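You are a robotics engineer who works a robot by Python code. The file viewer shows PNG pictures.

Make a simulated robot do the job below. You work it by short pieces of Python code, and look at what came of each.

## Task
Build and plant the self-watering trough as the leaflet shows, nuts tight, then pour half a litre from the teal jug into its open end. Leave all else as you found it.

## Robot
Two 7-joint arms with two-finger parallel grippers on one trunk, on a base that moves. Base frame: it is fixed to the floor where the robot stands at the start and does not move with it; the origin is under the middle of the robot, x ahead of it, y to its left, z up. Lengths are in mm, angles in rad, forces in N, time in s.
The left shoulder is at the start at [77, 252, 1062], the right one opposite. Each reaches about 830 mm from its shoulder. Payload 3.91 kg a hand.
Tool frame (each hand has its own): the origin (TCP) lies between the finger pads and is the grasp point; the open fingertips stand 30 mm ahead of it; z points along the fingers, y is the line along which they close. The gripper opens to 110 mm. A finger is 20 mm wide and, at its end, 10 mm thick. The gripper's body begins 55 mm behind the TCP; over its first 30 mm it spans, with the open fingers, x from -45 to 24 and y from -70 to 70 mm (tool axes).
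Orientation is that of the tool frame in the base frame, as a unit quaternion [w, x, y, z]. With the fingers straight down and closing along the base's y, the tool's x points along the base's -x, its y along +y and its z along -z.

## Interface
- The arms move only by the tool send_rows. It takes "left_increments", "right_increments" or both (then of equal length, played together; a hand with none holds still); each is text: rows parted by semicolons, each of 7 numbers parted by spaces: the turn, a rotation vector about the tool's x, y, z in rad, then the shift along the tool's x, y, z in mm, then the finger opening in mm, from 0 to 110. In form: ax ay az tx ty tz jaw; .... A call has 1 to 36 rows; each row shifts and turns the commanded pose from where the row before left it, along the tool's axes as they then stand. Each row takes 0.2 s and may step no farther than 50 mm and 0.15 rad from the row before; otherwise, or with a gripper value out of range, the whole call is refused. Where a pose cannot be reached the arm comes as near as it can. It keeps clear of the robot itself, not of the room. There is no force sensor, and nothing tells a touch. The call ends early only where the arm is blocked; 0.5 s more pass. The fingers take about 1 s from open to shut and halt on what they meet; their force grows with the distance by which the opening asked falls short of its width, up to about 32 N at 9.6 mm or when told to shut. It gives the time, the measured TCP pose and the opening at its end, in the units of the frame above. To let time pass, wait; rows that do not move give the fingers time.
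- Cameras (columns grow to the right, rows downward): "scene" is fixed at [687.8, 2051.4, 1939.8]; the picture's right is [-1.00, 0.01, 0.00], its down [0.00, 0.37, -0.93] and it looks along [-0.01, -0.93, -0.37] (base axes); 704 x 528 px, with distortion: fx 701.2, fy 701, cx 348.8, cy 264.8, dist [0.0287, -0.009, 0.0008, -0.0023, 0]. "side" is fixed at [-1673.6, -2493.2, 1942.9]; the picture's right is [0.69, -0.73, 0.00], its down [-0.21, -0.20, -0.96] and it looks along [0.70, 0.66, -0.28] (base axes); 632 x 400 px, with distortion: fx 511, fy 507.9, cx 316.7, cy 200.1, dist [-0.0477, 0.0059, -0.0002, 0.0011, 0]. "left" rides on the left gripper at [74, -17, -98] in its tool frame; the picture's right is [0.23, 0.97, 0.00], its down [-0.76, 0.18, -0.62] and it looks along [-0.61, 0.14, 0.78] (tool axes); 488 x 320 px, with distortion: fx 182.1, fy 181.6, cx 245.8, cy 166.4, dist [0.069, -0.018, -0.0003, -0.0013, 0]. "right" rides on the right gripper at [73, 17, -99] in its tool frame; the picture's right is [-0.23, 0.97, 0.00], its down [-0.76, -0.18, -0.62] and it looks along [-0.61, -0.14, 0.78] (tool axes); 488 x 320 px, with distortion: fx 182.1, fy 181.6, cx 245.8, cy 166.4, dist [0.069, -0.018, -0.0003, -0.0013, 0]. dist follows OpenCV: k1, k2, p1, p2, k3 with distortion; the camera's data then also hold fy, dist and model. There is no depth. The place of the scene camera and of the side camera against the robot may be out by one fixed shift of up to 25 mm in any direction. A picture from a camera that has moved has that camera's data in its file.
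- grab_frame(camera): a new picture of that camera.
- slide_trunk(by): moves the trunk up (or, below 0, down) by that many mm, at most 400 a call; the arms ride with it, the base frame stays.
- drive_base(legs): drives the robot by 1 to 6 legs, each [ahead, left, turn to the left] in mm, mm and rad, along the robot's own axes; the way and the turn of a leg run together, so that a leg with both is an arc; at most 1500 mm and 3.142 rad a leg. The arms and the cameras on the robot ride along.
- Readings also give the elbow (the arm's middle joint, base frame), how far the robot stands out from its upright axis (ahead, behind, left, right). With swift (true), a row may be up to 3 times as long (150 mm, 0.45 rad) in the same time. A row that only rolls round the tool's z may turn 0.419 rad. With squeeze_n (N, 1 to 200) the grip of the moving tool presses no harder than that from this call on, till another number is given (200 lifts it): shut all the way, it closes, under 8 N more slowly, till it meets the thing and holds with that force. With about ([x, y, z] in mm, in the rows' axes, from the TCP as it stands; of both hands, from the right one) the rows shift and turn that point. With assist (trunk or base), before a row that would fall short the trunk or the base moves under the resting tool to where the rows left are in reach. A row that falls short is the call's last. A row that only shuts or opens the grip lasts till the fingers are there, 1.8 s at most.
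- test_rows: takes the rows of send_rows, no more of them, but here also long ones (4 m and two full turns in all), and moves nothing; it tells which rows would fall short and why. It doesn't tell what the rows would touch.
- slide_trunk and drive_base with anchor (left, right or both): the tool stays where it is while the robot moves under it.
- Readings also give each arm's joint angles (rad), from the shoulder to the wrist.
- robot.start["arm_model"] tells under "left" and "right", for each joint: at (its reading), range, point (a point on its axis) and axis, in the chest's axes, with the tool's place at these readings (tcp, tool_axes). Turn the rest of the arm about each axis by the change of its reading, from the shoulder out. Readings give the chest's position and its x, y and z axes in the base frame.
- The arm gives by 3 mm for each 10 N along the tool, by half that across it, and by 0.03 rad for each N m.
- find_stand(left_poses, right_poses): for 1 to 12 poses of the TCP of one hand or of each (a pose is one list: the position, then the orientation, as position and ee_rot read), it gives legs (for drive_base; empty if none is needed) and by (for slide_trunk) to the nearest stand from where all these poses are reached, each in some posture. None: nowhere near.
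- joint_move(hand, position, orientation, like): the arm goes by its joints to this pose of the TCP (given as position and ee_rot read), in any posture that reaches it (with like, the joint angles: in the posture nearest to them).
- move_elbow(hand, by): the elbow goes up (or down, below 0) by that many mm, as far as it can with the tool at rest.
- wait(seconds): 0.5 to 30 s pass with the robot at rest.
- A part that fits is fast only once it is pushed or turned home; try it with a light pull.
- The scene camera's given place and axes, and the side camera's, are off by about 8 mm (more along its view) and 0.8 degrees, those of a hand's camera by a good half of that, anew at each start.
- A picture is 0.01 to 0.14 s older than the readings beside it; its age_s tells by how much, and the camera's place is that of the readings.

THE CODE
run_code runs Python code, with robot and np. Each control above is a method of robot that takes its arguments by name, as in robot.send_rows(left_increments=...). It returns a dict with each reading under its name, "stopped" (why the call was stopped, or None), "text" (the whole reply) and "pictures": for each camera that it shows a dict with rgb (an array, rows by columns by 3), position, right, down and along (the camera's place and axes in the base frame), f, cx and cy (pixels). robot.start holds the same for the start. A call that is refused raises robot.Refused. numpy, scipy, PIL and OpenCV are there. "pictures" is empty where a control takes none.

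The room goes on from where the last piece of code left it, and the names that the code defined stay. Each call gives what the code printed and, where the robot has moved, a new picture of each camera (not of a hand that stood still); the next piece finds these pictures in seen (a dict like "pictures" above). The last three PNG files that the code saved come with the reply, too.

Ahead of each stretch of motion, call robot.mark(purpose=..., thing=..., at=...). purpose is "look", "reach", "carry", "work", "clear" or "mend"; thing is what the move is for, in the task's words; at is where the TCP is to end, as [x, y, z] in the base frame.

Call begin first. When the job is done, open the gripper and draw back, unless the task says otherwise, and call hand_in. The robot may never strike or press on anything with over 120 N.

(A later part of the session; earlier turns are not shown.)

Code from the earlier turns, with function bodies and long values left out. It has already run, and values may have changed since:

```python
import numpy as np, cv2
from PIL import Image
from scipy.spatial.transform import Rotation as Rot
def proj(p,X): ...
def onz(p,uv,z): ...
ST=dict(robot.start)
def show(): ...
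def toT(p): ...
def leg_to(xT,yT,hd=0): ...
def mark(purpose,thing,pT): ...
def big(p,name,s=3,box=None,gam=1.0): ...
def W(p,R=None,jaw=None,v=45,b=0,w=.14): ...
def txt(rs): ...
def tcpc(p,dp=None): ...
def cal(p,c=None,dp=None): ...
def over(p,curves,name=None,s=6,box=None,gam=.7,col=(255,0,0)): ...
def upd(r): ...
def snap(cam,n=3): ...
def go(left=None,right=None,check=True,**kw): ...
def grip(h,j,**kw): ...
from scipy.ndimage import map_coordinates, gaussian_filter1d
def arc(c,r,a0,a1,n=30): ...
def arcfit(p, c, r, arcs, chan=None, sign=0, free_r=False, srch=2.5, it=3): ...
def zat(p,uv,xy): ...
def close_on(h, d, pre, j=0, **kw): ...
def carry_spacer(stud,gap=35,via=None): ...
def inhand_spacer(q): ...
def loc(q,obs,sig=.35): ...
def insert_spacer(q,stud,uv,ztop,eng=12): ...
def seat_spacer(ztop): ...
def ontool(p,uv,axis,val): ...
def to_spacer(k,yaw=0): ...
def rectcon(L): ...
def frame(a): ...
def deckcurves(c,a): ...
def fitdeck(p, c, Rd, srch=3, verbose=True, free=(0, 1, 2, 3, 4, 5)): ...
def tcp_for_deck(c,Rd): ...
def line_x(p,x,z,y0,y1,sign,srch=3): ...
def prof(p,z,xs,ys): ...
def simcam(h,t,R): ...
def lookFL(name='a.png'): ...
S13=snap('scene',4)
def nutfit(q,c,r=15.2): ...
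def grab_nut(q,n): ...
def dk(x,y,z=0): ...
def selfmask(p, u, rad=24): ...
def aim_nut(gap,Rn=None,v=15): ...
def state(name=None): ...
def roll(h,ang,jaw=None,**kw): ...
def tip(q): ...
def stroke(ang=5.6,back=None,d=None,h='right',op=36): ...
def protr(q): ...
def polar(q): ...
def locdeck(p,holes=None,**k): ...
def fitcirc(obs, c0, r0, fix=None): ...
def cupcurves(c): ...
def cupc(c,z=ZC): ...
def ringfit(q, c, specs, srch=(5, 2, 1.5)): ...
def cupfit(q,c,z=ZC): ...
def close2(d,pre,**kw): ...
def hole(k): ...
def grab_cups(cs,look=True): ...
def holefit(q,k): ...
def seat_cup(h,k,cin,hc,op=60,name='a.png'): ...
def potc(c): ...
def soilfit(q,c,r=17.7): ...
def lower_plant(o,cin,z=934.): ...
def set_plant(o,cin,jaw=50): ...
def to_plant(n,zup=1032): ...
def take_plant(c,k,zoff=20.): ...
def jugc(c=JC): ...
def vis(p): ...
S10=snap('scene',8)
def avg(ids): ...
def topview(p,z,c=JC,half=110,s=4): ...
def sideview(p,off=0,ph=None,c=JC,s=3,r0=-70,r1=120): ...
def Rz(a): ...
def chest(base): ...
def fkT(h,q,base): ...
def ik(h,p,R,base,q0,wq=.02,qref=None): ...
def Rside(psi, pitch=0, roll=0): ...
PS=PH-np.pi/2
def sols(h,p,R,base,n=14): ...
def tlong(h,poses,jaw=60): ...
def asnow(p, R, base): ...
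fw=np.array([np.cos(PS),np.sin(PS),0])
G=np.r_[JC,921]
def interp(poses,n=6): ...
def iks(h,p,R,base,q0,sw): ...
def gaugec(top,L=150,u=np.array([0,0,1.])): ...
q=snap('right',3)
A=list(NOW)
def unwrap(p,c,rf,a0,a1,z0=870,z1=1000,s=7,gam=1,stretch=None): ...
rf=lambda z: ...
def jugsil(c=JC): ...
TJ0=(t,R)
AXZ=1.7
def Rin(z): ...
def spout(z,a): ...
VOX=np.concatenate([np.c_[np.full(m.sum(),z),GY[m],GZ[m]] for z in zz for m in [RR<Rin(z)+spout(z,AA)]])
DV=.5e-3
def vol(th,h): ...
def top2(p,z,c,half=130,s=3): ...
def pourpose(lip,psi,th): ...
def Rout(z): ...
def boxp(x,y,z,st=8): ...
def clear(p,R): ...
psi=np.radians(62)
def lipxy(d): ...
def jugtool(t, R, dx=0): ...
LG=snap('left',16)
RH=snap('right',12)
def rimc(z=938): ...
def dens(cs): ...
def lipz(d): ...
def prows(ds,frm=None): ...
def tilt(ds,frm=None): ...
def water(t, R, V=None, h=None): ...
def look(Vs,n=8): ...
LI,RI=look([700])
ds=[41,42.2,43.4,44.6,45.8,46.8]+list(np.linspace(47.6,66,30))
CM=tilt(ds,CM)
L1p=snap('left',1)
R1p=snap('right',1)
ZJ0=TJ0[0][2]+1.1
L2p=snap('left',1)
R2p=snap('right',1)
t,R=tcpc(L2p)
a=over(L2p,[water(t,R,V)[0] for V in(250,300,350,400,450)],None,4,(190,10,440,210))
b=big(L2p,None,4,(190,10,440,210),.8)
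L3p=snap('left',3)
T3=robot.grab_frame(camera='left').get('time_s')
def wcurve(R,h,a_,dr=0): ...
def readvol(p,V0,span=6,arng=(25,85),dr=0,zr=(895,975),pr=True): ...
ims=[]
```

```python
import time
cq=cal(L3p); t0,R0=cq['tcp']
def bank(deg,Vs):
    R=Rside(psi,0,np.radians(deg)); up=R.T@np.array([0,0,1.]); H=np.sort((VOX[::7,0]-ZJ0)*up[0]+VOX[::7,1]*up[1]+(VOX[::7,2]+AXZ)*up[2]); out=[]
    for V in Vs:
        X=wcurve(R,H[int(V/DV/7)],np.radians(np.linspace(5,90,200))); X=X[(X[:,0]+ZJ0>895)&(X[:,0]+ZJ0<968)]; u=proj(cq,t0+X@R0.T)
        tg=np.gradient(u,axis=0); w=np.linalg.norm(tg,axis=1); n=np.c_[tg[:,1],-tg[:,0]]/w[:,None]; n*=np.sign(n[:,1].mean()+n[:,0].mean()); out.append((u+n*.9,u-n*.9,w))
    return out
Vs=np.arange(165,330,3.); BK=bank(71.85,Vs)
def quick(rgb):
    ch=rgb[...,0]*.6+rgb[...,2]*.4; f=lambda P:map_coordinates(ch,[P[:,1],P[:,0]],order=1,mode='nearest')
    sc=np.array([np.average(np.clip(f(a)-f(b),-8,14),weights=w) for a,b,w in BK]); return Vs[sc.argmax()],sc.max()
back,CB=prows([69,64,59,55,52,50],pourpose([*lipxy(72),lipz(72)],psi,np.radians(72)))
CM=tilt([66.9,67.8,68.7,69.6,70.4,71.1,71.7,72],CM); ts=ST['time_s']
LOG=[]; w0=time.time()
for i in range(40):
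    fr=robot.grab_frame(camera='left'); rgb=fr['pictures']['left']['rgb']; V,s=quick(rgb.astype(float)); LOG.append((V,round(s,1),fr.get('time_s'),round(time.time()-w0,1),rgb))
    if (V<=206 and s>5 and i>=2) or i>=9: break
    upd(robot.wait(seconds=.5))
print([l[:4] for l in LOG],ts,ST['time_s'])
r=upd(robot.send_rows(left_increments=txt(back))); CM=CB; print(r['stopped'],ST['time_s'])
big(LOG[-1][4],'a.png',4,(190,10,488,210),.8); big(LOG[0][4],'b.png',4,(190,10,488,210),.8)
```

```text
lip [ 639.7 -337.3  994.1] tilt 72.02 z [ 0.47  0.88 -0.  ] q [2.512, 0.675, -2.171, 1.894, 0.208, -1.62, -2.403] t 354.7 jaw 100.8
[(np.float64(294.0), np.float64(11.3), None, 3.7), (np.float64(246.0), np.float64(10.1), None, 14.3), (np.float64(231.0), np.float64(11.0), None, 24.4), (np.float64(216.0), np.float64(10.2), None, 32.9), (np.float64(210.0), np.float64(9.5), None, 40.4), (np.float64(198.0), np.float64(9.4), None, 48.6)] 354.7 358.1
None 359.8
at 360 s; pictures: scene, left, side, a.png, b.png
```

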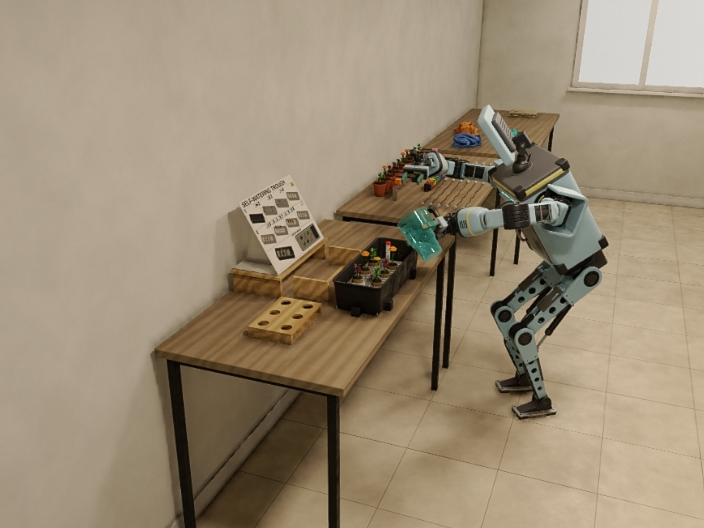

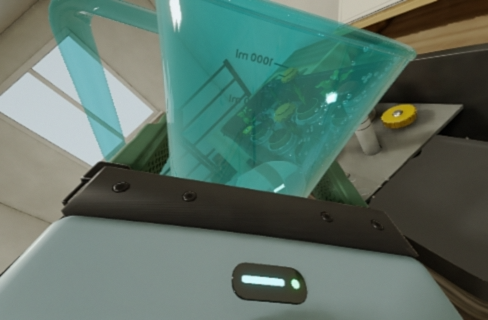

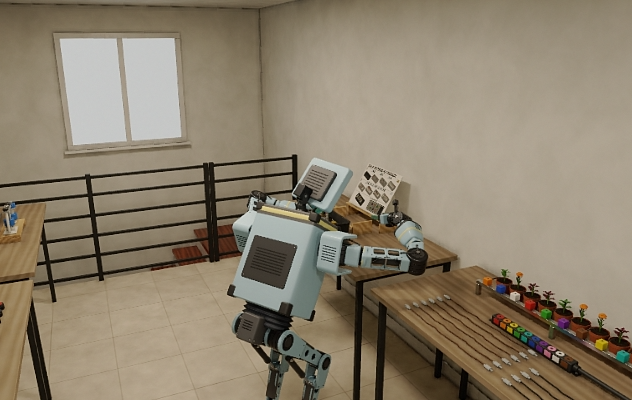

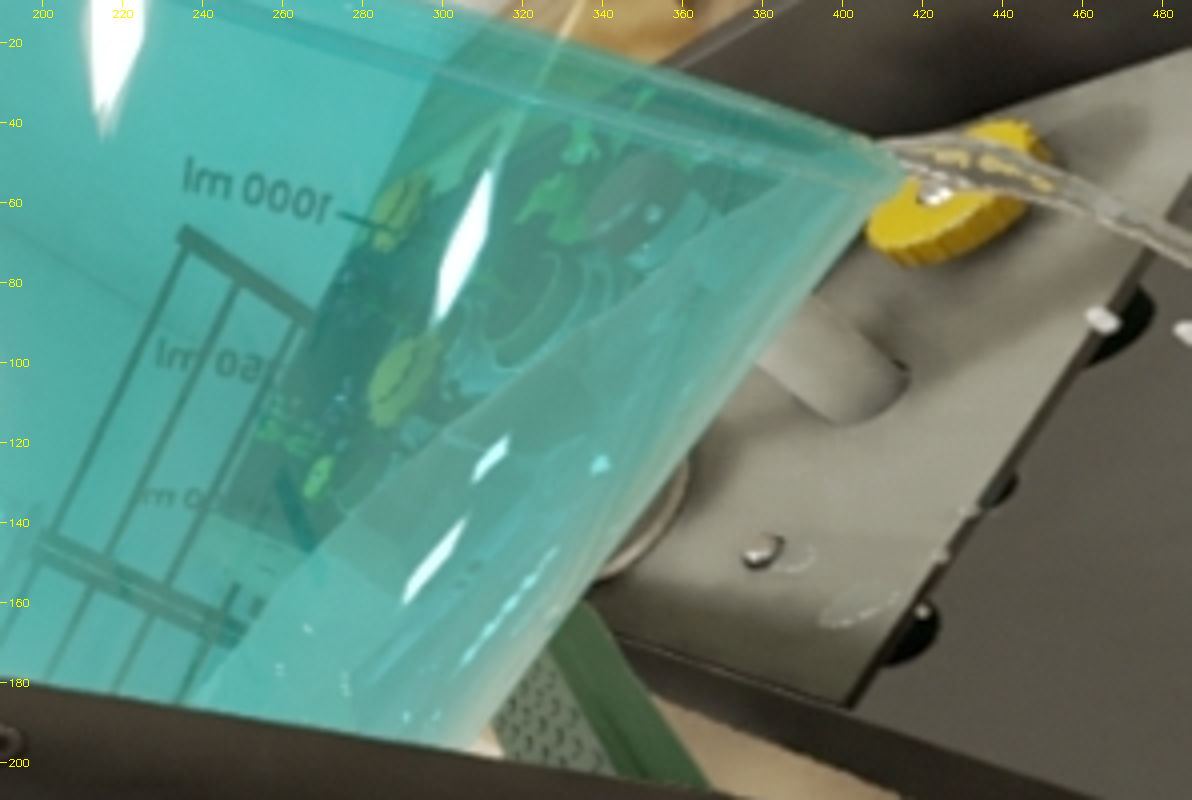

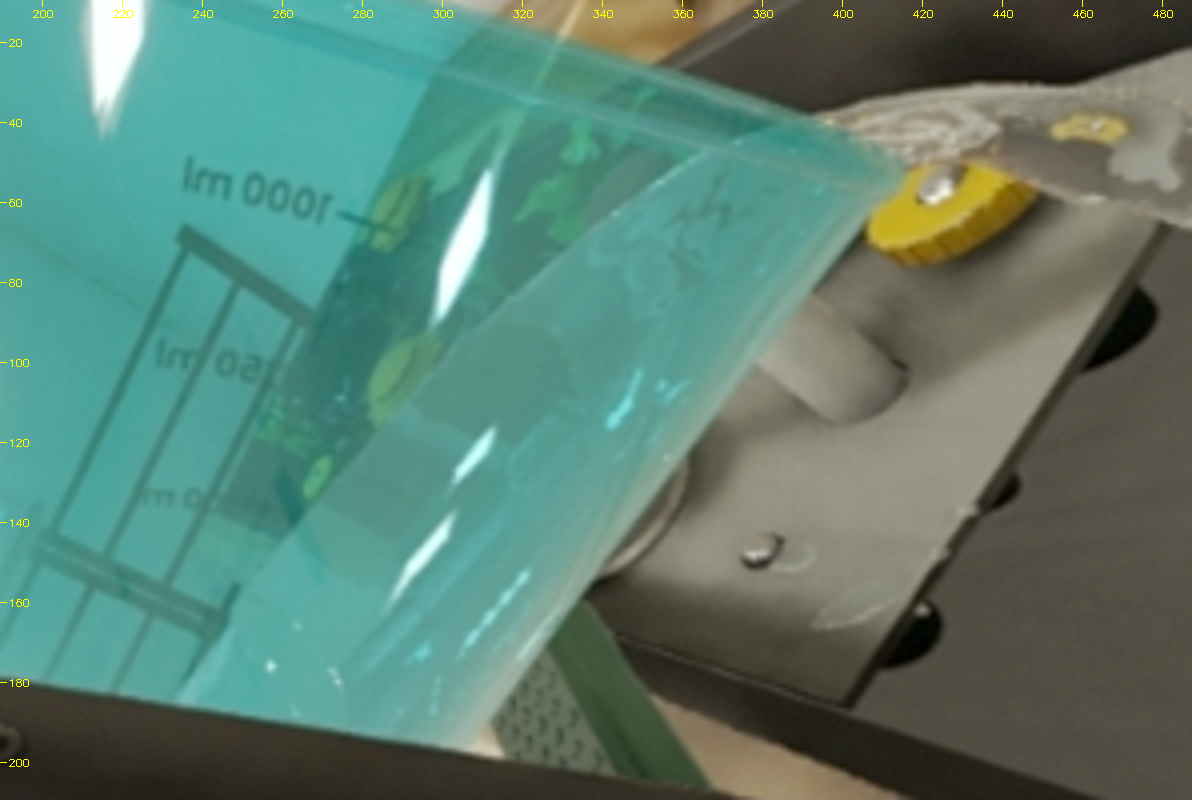

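```python
L4p=snap('left',4); R4p=snap('right',6); S11=snap('scene',4); t,R=tcpc(L4p)
V,c=readvol(L4p,197,arng=(5,100),zr=(860,975))
cs=[water(t,R,V_)[0] for V_ in(150,200,250)]
Image.fromarray(np.vstack([over(L4p,cs,None,5,(190,100,360,210)),big(L4p,None,5,(190,100,360,210),.8)])).save('a.png')
Image.fromarray(np.hstack([over(R4p,cs[1:2],None,8,(150,0,270,110)),big(R4p,None,8,(150,0,270,110),.8)])).save('b.png')
Image.fromarray(np.hstack([over(S11,cs[1:2],None,12,(385,195,455,275)),big(S11,None,12,(385,195,455,275),.8)])).save('c.png')
```

```text
tilt 49.96 V 217 score 5.4 dh 2.3
at 360 s; pictures: a.png, b.png, c.png
```

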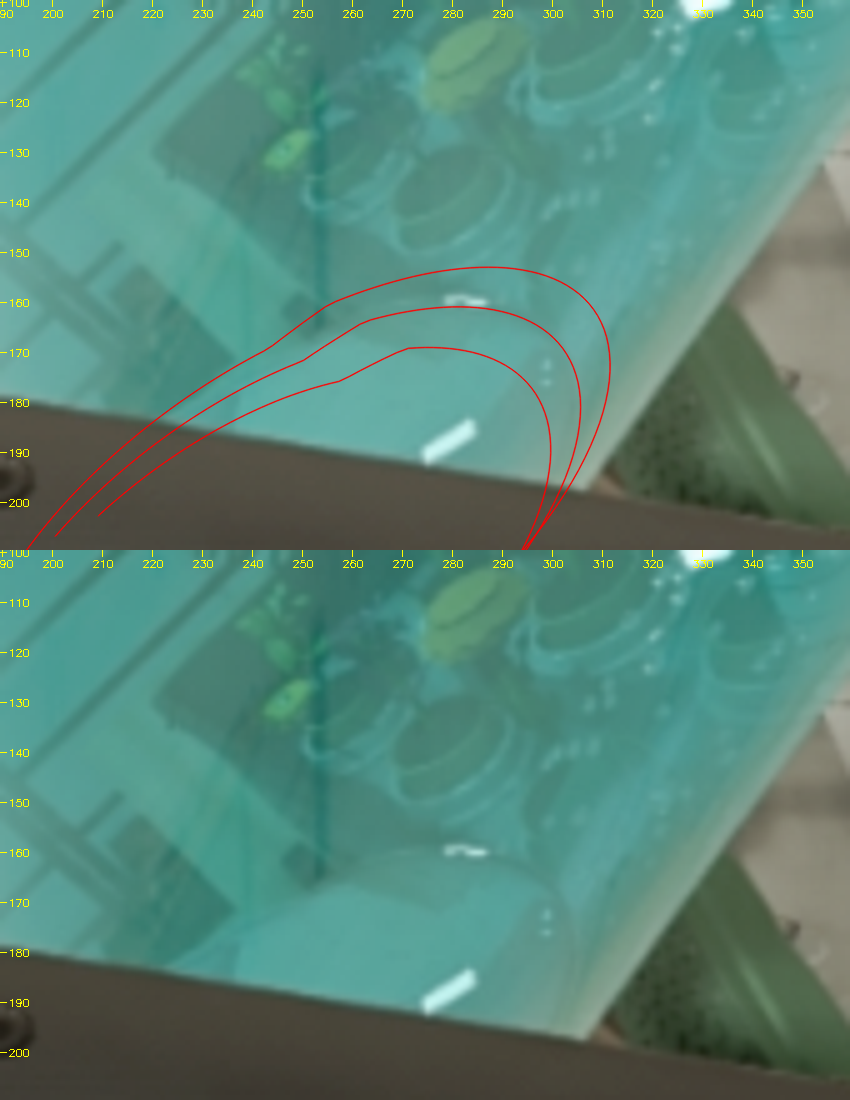

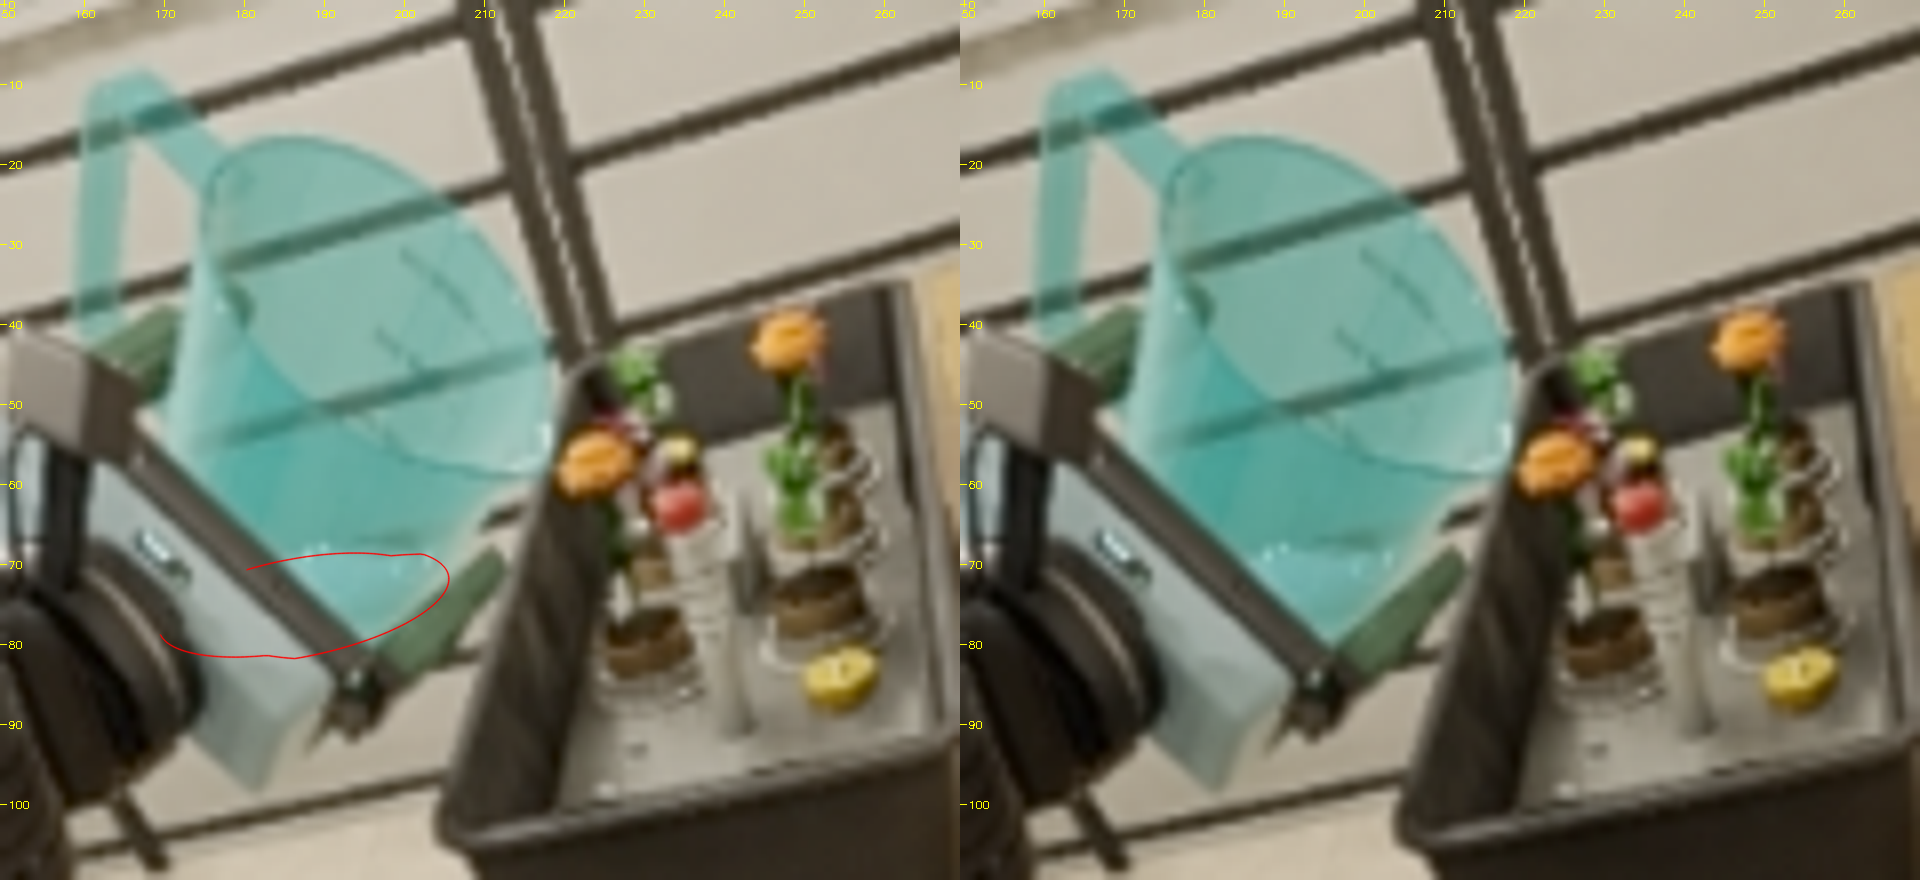

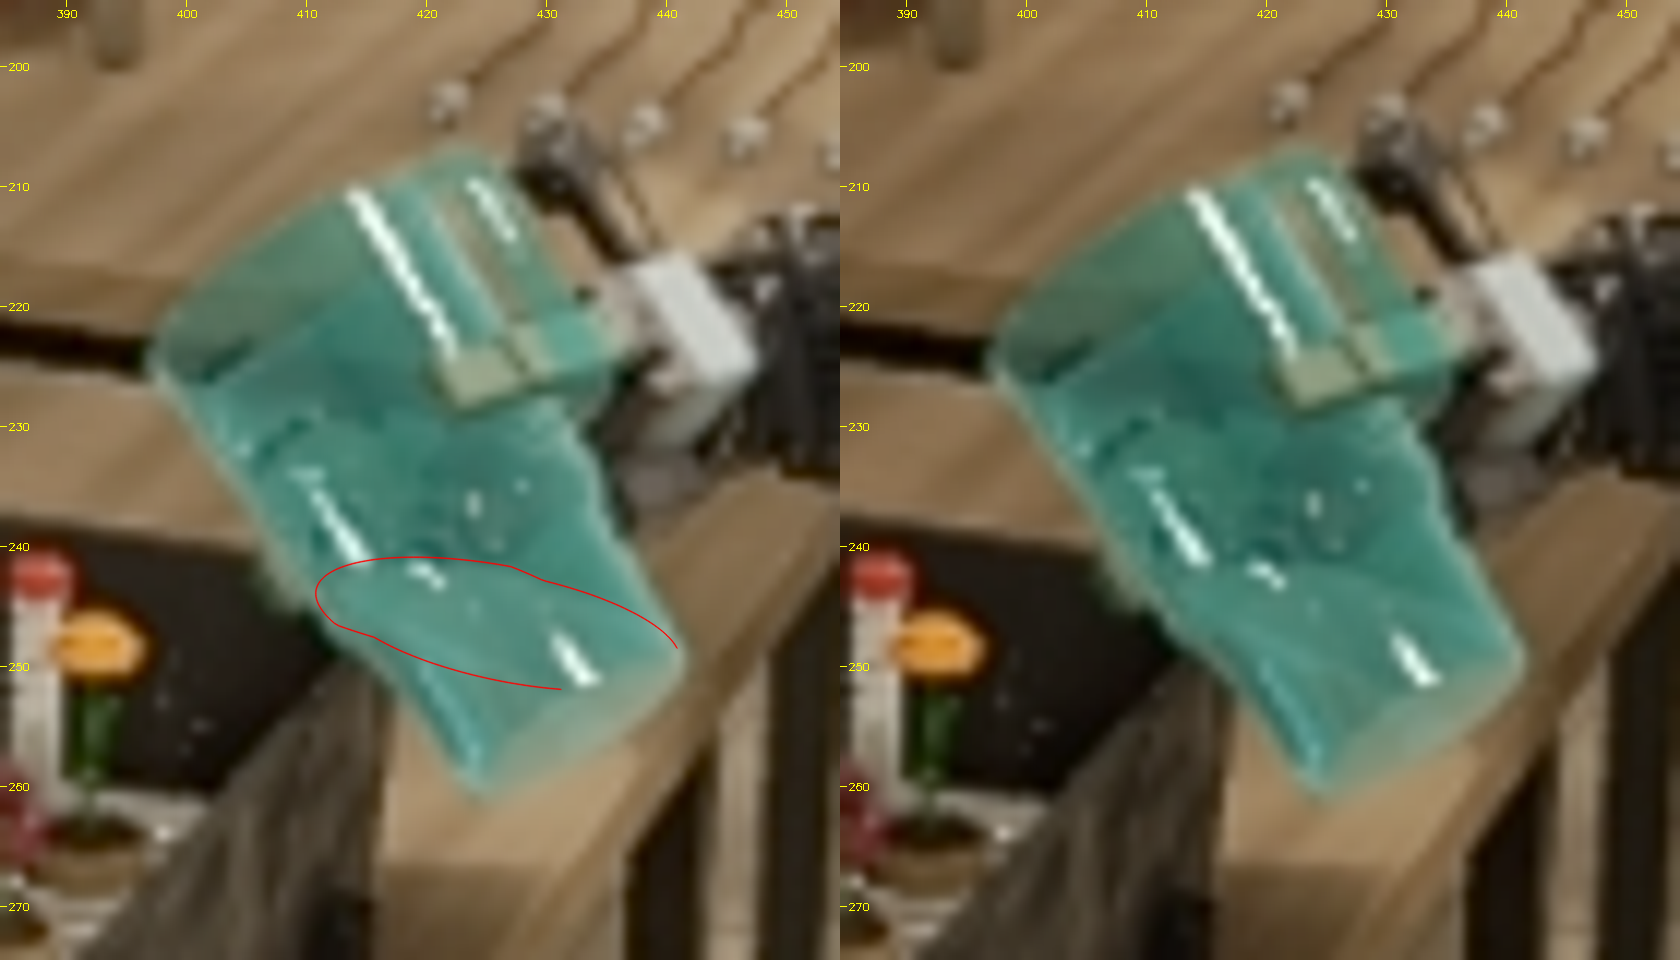

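```python
mark('carry','teal jug',G)
ZS=ZJ0
rows,end=prows([48,44,39,33,27,21,15,10,6,3],CM)
pU,RU=pourpose([*lipxy(0),1189],psi,0); p,R=end
rows.append([*Rot.from_matrix(R.T@RU).as_rotvec(),*(R.T@(pU-p)),0]); print(np.round(rows[-1],2))
tt=robot.test_rows(left_increments=txt(rows)); assert 'every row is in reach' in tt['text'],tt['text']
r=upd(robot.send_rows(left_increments=txt(rows))); print(r['stopped']); show()
L5p=snap('left',4); R5p=snap('right',8); S12=snap('scene',6); t,R=tcpc(L5p)
cs=[water(t,R,V_)[0] for V_ in(200,)]
Image.fromarray(np.hstack([over(R5p,cs,None,10,(150,10,230,90)),big(R5p,None,10,(150,10,230,90),.9)])).save('b.png')
Image.fromarray(np.hstack([over(S12,cs,None,12,(390,175,455,250)),big(S12,None,12,(390,175,455,250),.8)])).save('c.png')
big(R5p,'a.png',5,(130,20,350,200),.9)
```

```text
[-0.    0.   -0.05 23.09  0.17  0.    0.  ]
None
left [ 561.2 -297.1 1113.4] z [0.47 0.88 0.  ] y [ 0.88 -0.47  0.  ] jaw 100.7 q [2.361, 0.766, -1.712, 1.88, 0.162, -1.635, -1.538] elb [ 192. -329. 1118.]
right [ 737.2 -774.5 1091.6] z [-0.05  0.98 -0.18] y [ 1.    0.05 -0.  ] jaw 60.5 q [1.855, 1.136, -1.037, 1.922, -0.976, 0.574, -0.585] elb [  635. -1238.  1035.]
base [ 150.4 -899.9    0. ] 0.549 chest [ 203. -865. 1074.] t 362.9
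at 363 s; pictures: scene, left, side, b.png, c.png, a.png
```

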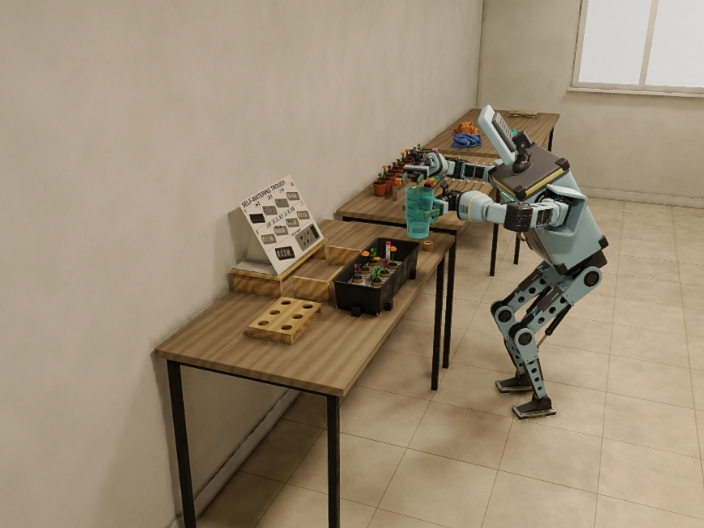

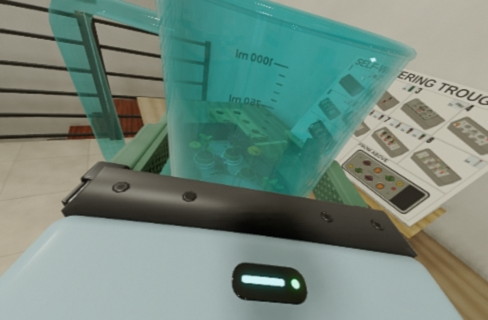

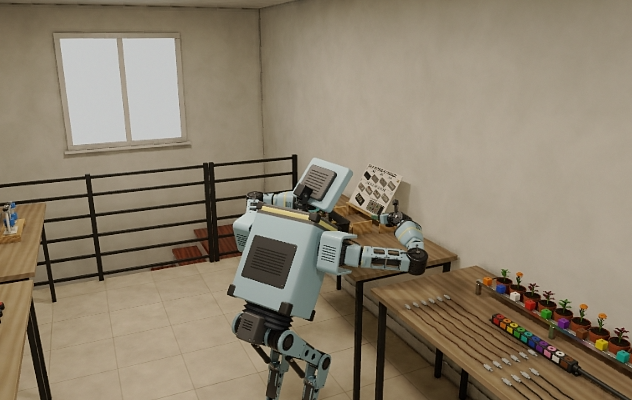

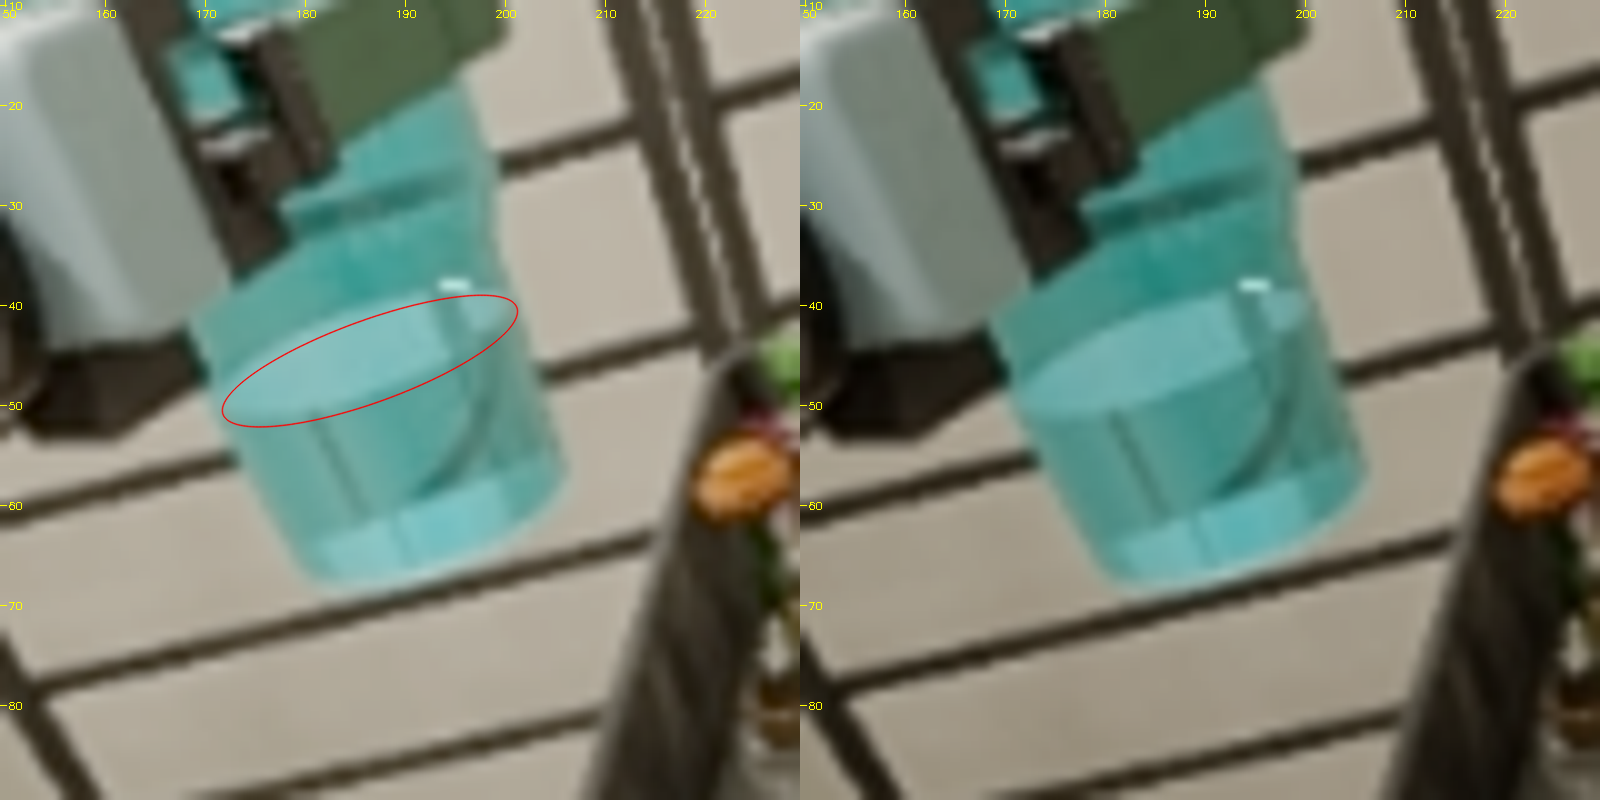

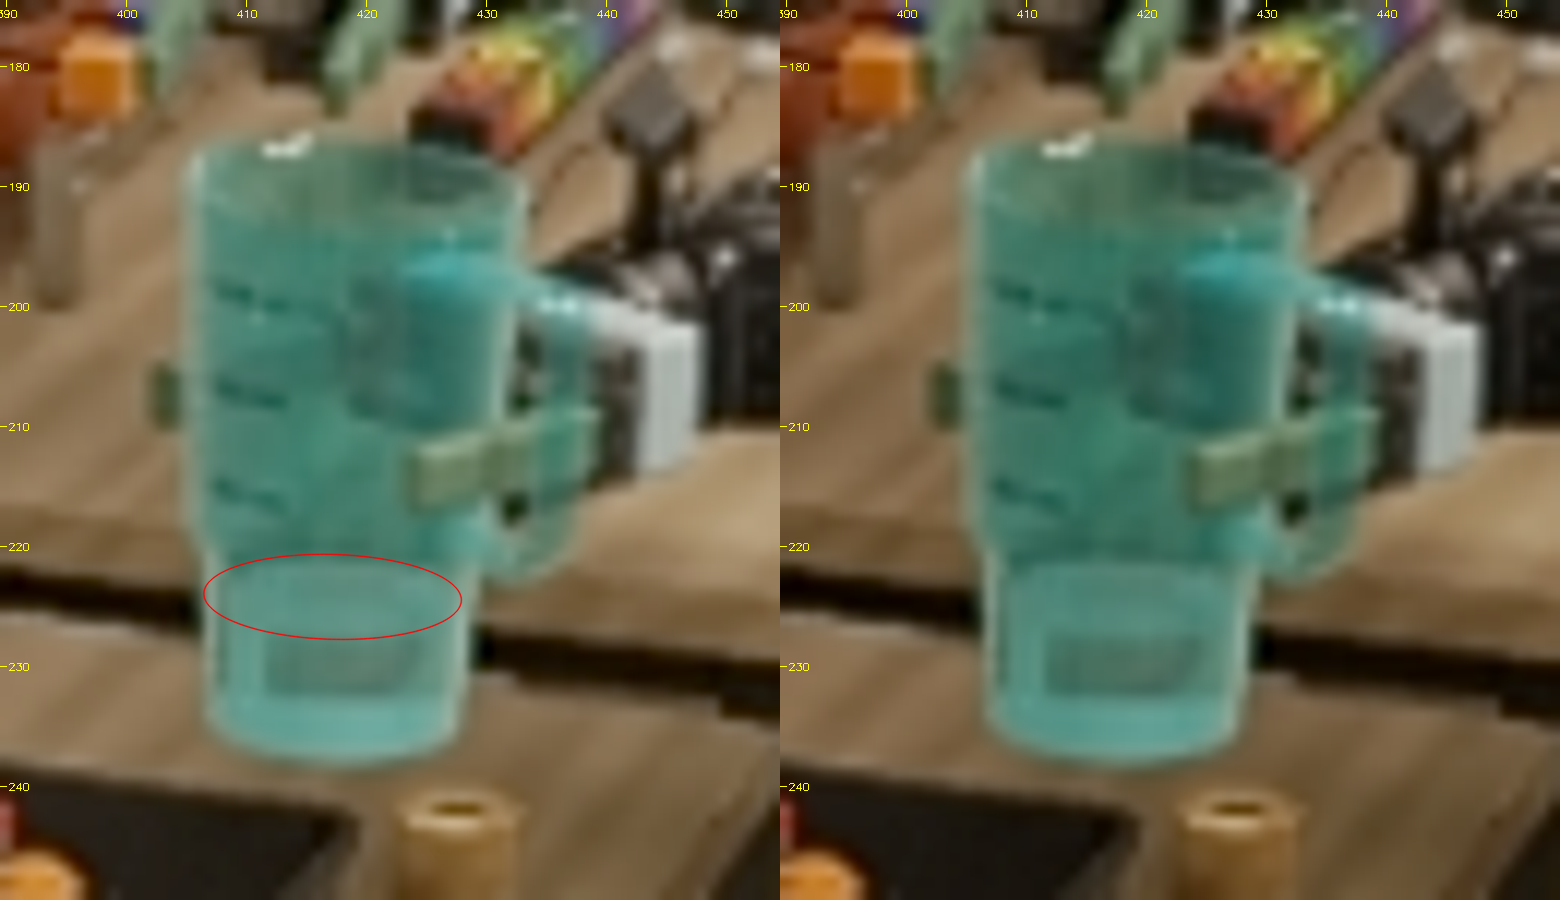

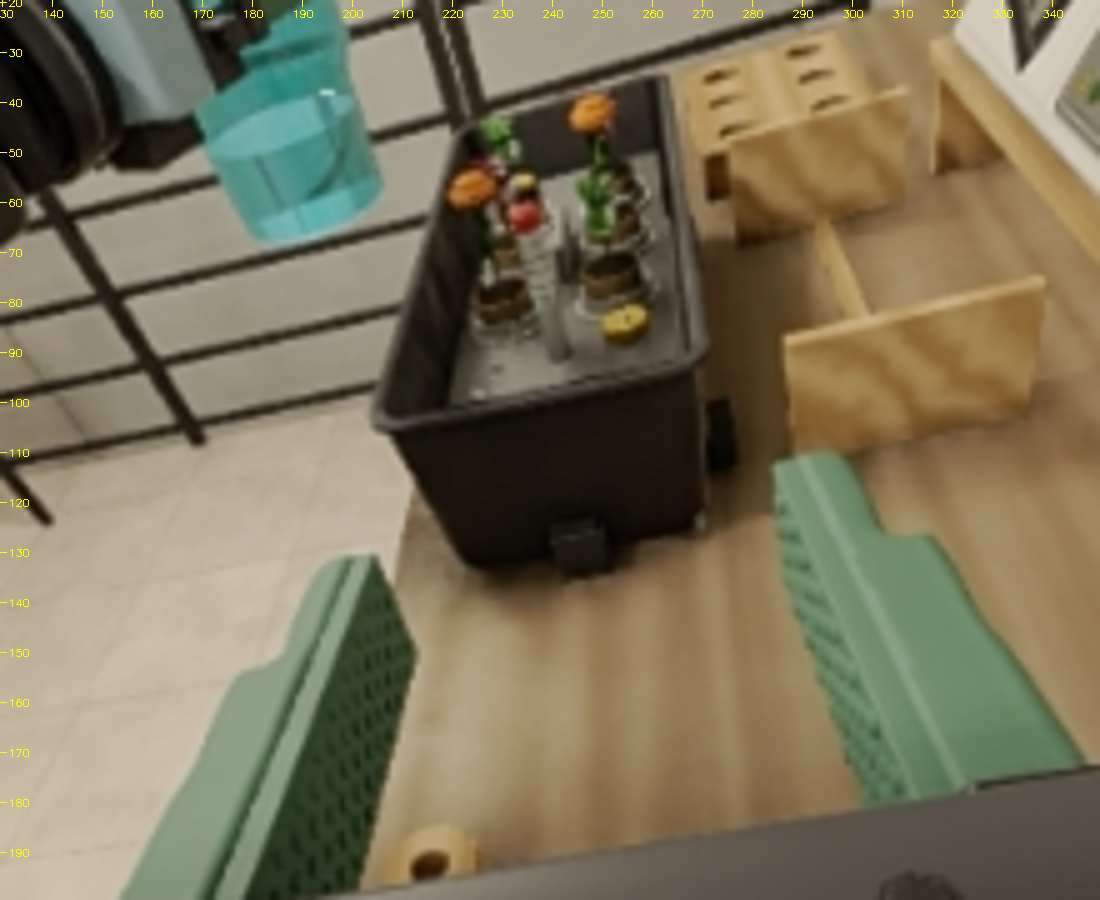

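```python
R5p=snap('right',16)
Image.fromarray(np.hstack([big(RH,None,8,(195,70,305,160),.7),big(R5p,None,8,(195,70,305,160),.7)])).save('a.png')
big(L4p,'b.png',5,(300,60,488,290),.6)
print(onz(cal(R5p),(269.3,124),822),onz(cal(R5p),(269.3,124),832))
big(S12,'c.png',8,(320,225,460,330),.7)
```

```text
[ 744.85 -381.57  822.  ] [ 745.17 -395.08  832.  ]
at 363 s; pictures: a.png, b.png, c.png
```

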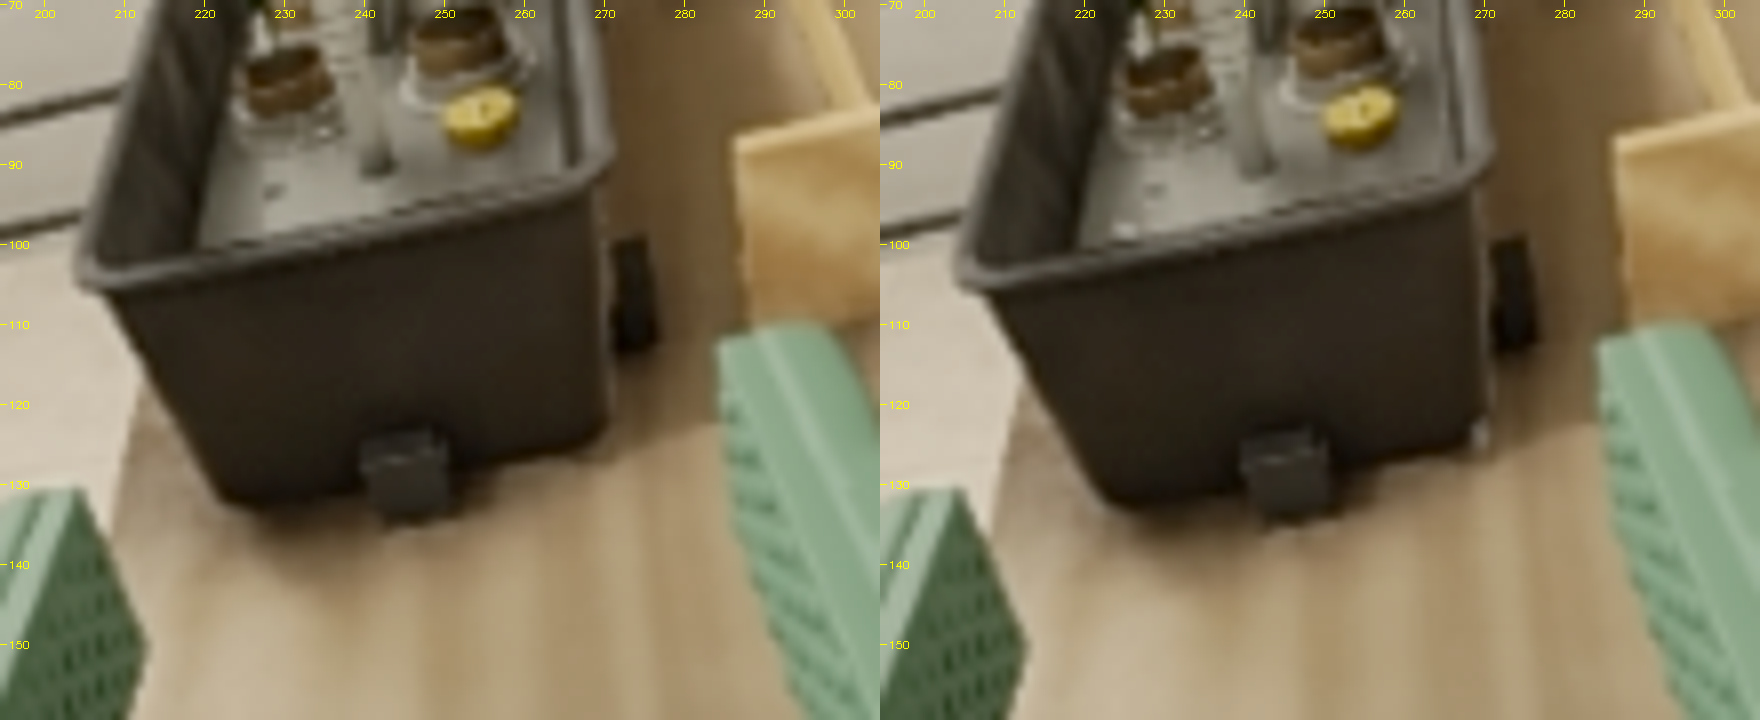

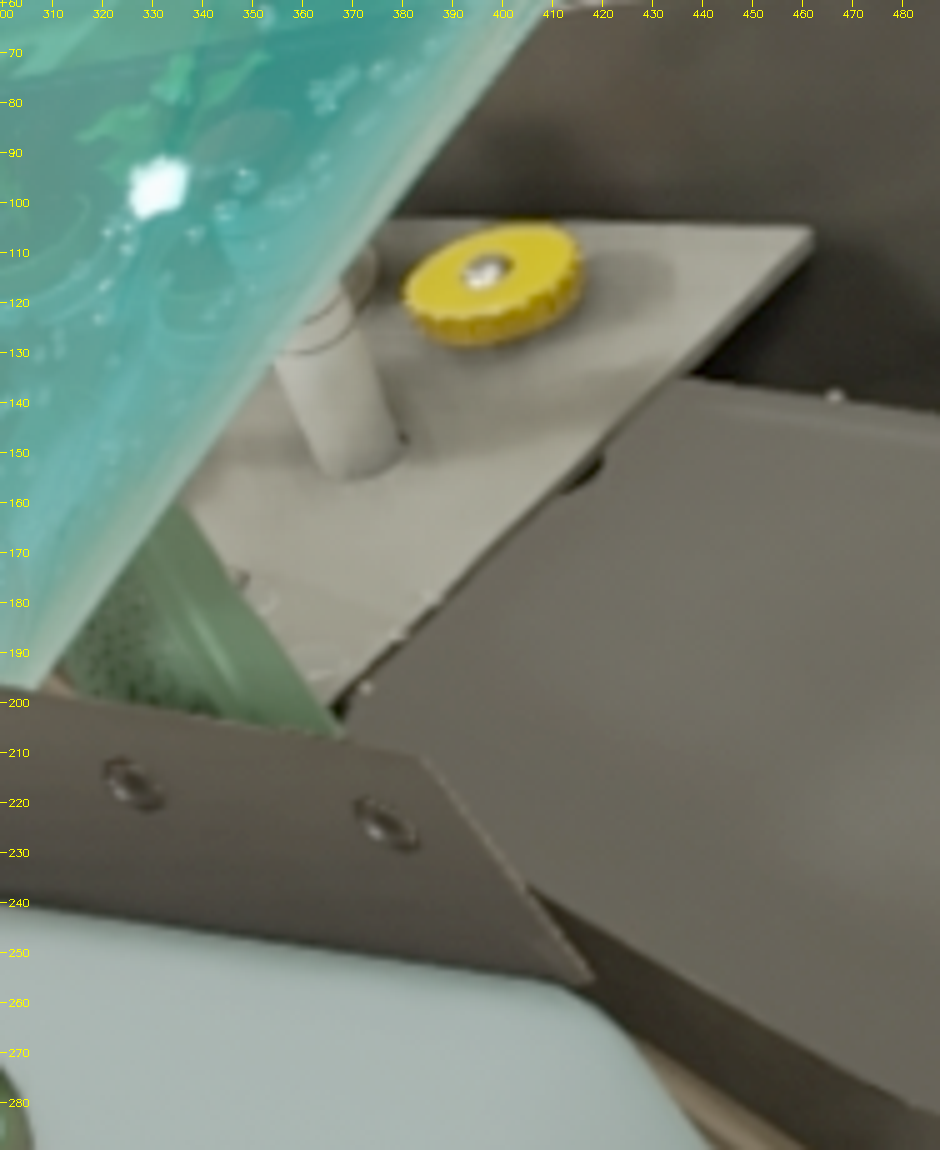

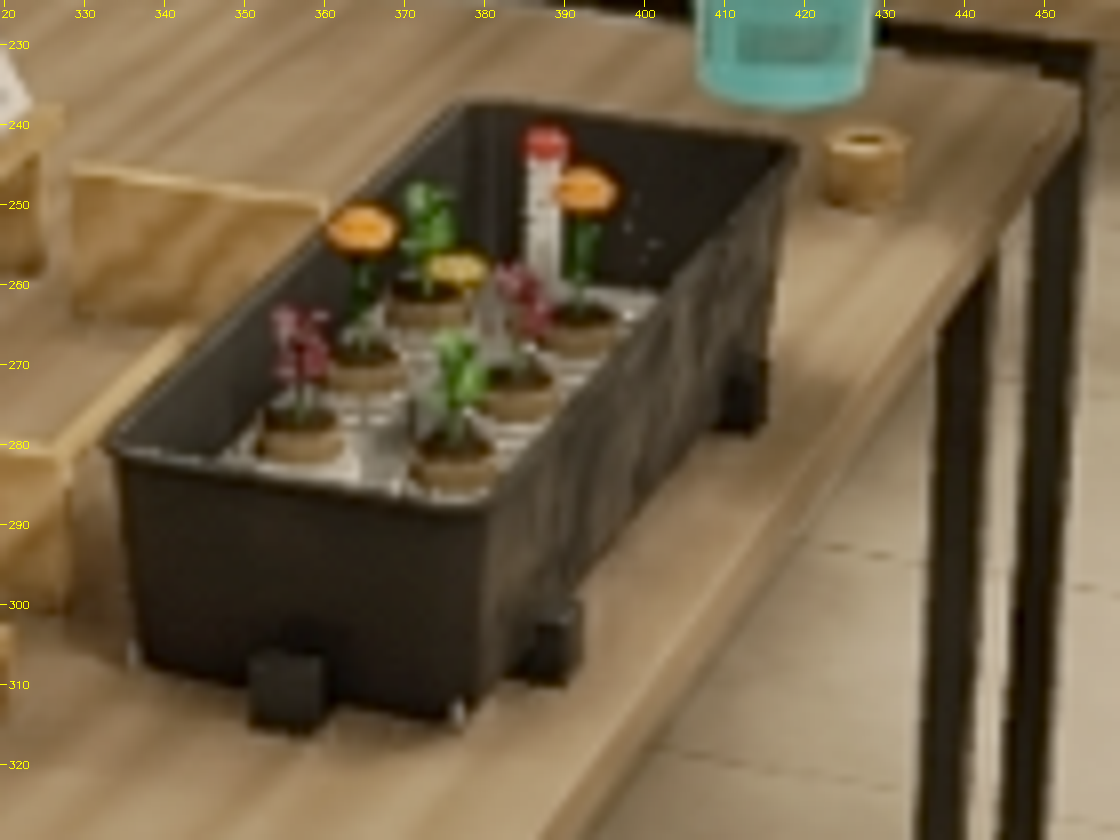

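```python
leg=leg_to(A[0],A[1],0); print(leg)
r=upd(robot.drive_base(legs=[leg])); print(r['stopped']); show()
L6p=snap('left',4); t,R=tcpc(L6p)
Image.fromarray(np.vstack([over(LG,jugtool(*tcpc(LG)),None,3,(30,0,440,200)),over(L6p,jugtool(t,R),None,3,(30,0,440,200))])).save('a.png')
```

```text
[97.83809442278977, 979.6099910296585, -0.549]
None
left [ 631.1  362.6 1112.7] z [0.85 0.53 0.  ] y [ 0.53 -0.85  0.  ] jaw 100.7 q [2.36, 0.766, -1.712, 1.88, 0.162, -1.635, -1.538] elb [ 300.  522. 1116.]
right [ 541.6 -135.5 1092.5] z [ 0.46  0.87 -0.17] y [ 0.89 -0.46 -0.  ] jaw 60.5 q [1.855, 1.136, -1.037, 1.922, -0.976, 0.574, -0.585] elb [ 222. -484. 1032.]
base [-23.1  56.8   0. ] 0.016 chest [  35.   55. 1074.] t 371.9
at 372 s; pictures: scene, right, left, side, a.png
```

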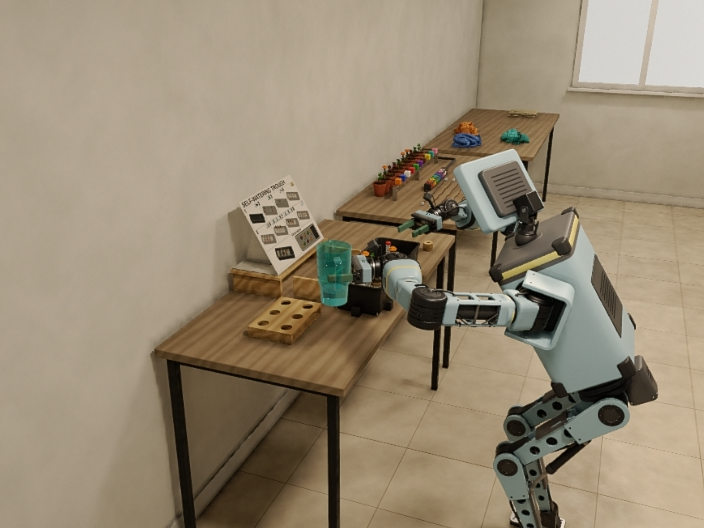

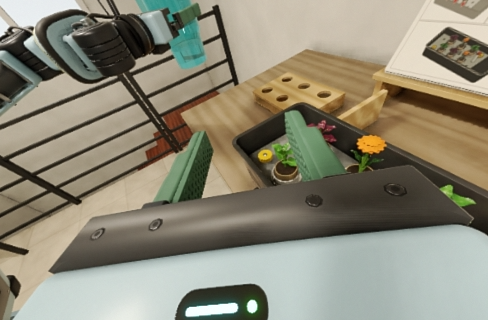

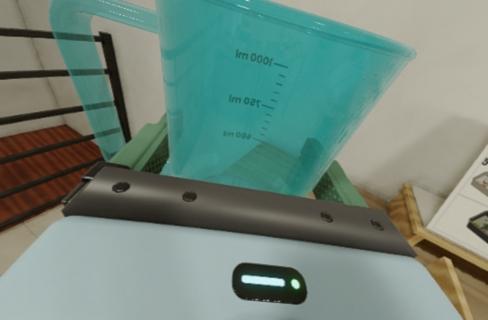

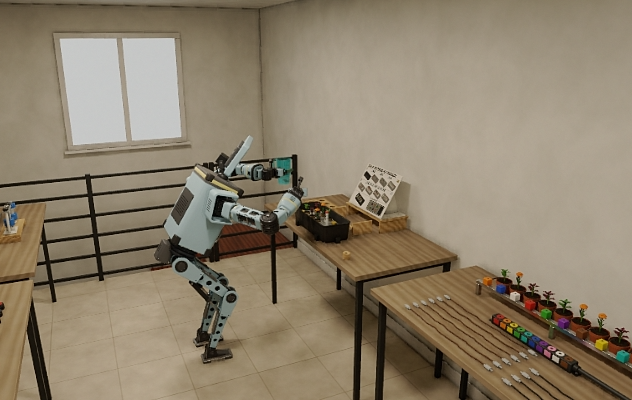

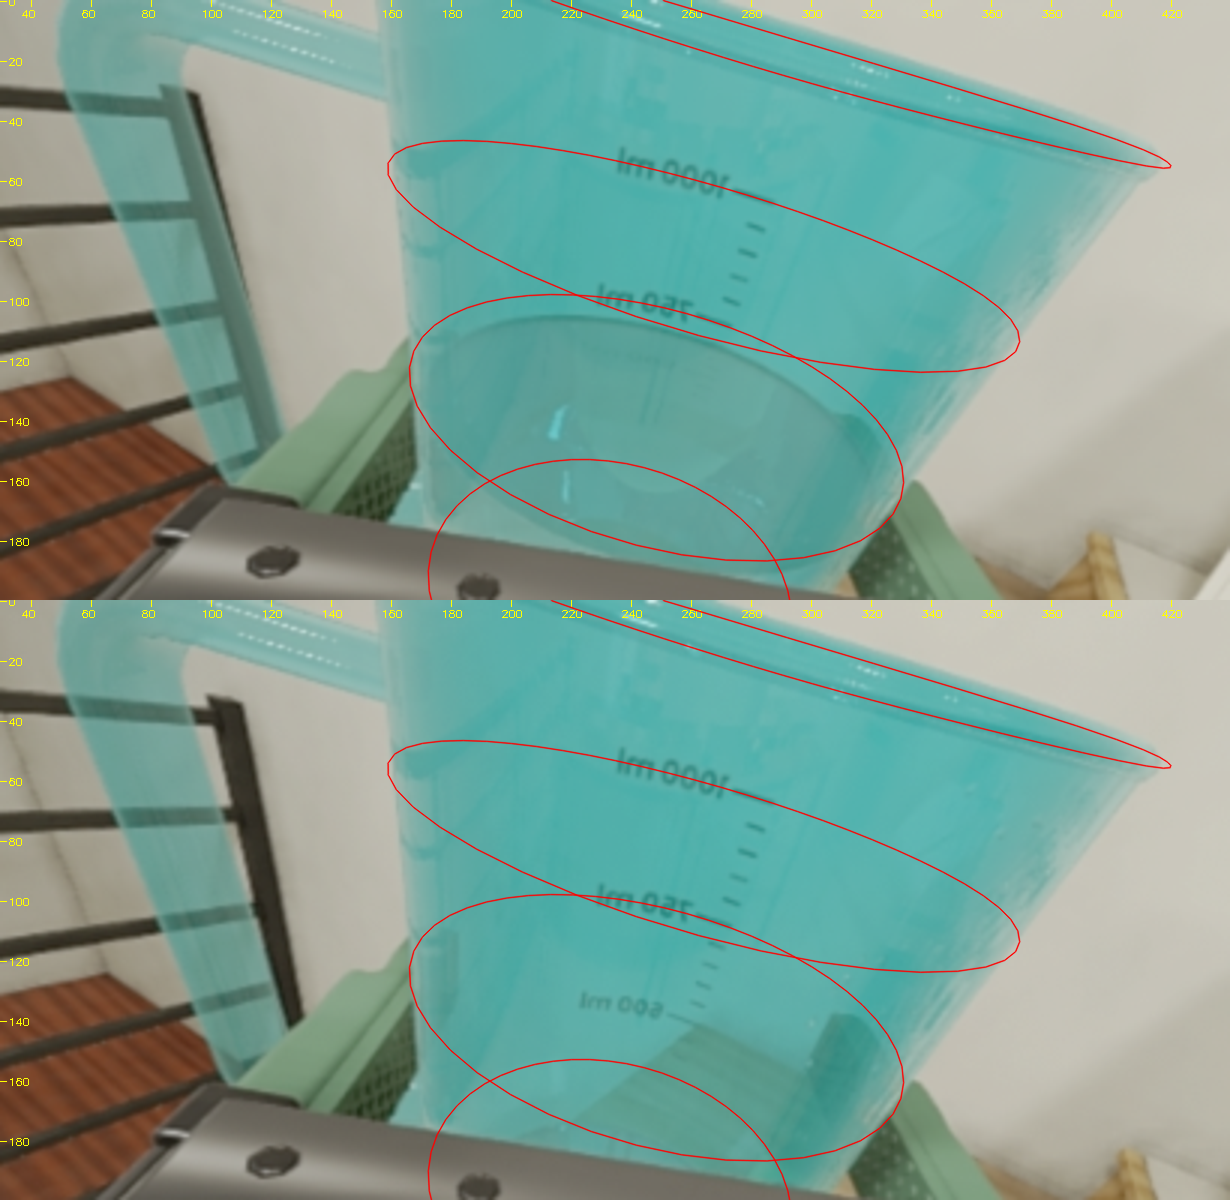

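```python
pj=np.r_[(G-AXZ*fw)[:2],922.]
go(left=[W(pj+[0,0,55],Rside(PS),v=24,w=.12,b=12),W(pj+[0,0,16],v=18),W(pj+[0,0,5],v=7)])
q=snap('left',3); t,R=tcpc(q); print(t,R[:,0].round(4))
go(left=[W([t[0],t[1],921.3],Rside(PS),v=3)])
q=snap('left',3); t,R=tcpc(q); print(t,R[:,0].round(4))
S13=snap('scene',4); Image.fromarray(np.hstack([big(S10,None,8,(305,272,385,355),.8),big(S13,None,8,(305,272,385,355),.8)])).save('a.png')
```

```text
Traceback (most recent call last):
  File "code164", line 2, in <module>
    go(left=[W(pj+[0,0,55],Rside(PS),v=24,w=.12,b=12),W(pj+[0,0,16],v=18),W(pj+[0,0,5],v=7)])
    ~~^^^^^^^^^^^^^^^^^^^^^^^^^^^^^^^^^^^^^^^^^^^^^^^^^^^^^^^^^^^^^^^^^^^^^^^^^^^^^^^^^^^^^^^
  File "code18", line 3, in go
    rs,n=prep(left,right)
         ~~~~^^^^^^^^^^^^
  File "code6", line 46, in prep
    if left: rs['left']=rows('left',plan('left',left))
                        ~~~~^^^^^^^^^^^^^^^^^^^^^^^^^^
TypeError: 'list' object is not callable
at 372 s; pictures: none, as the robot has not moved
```

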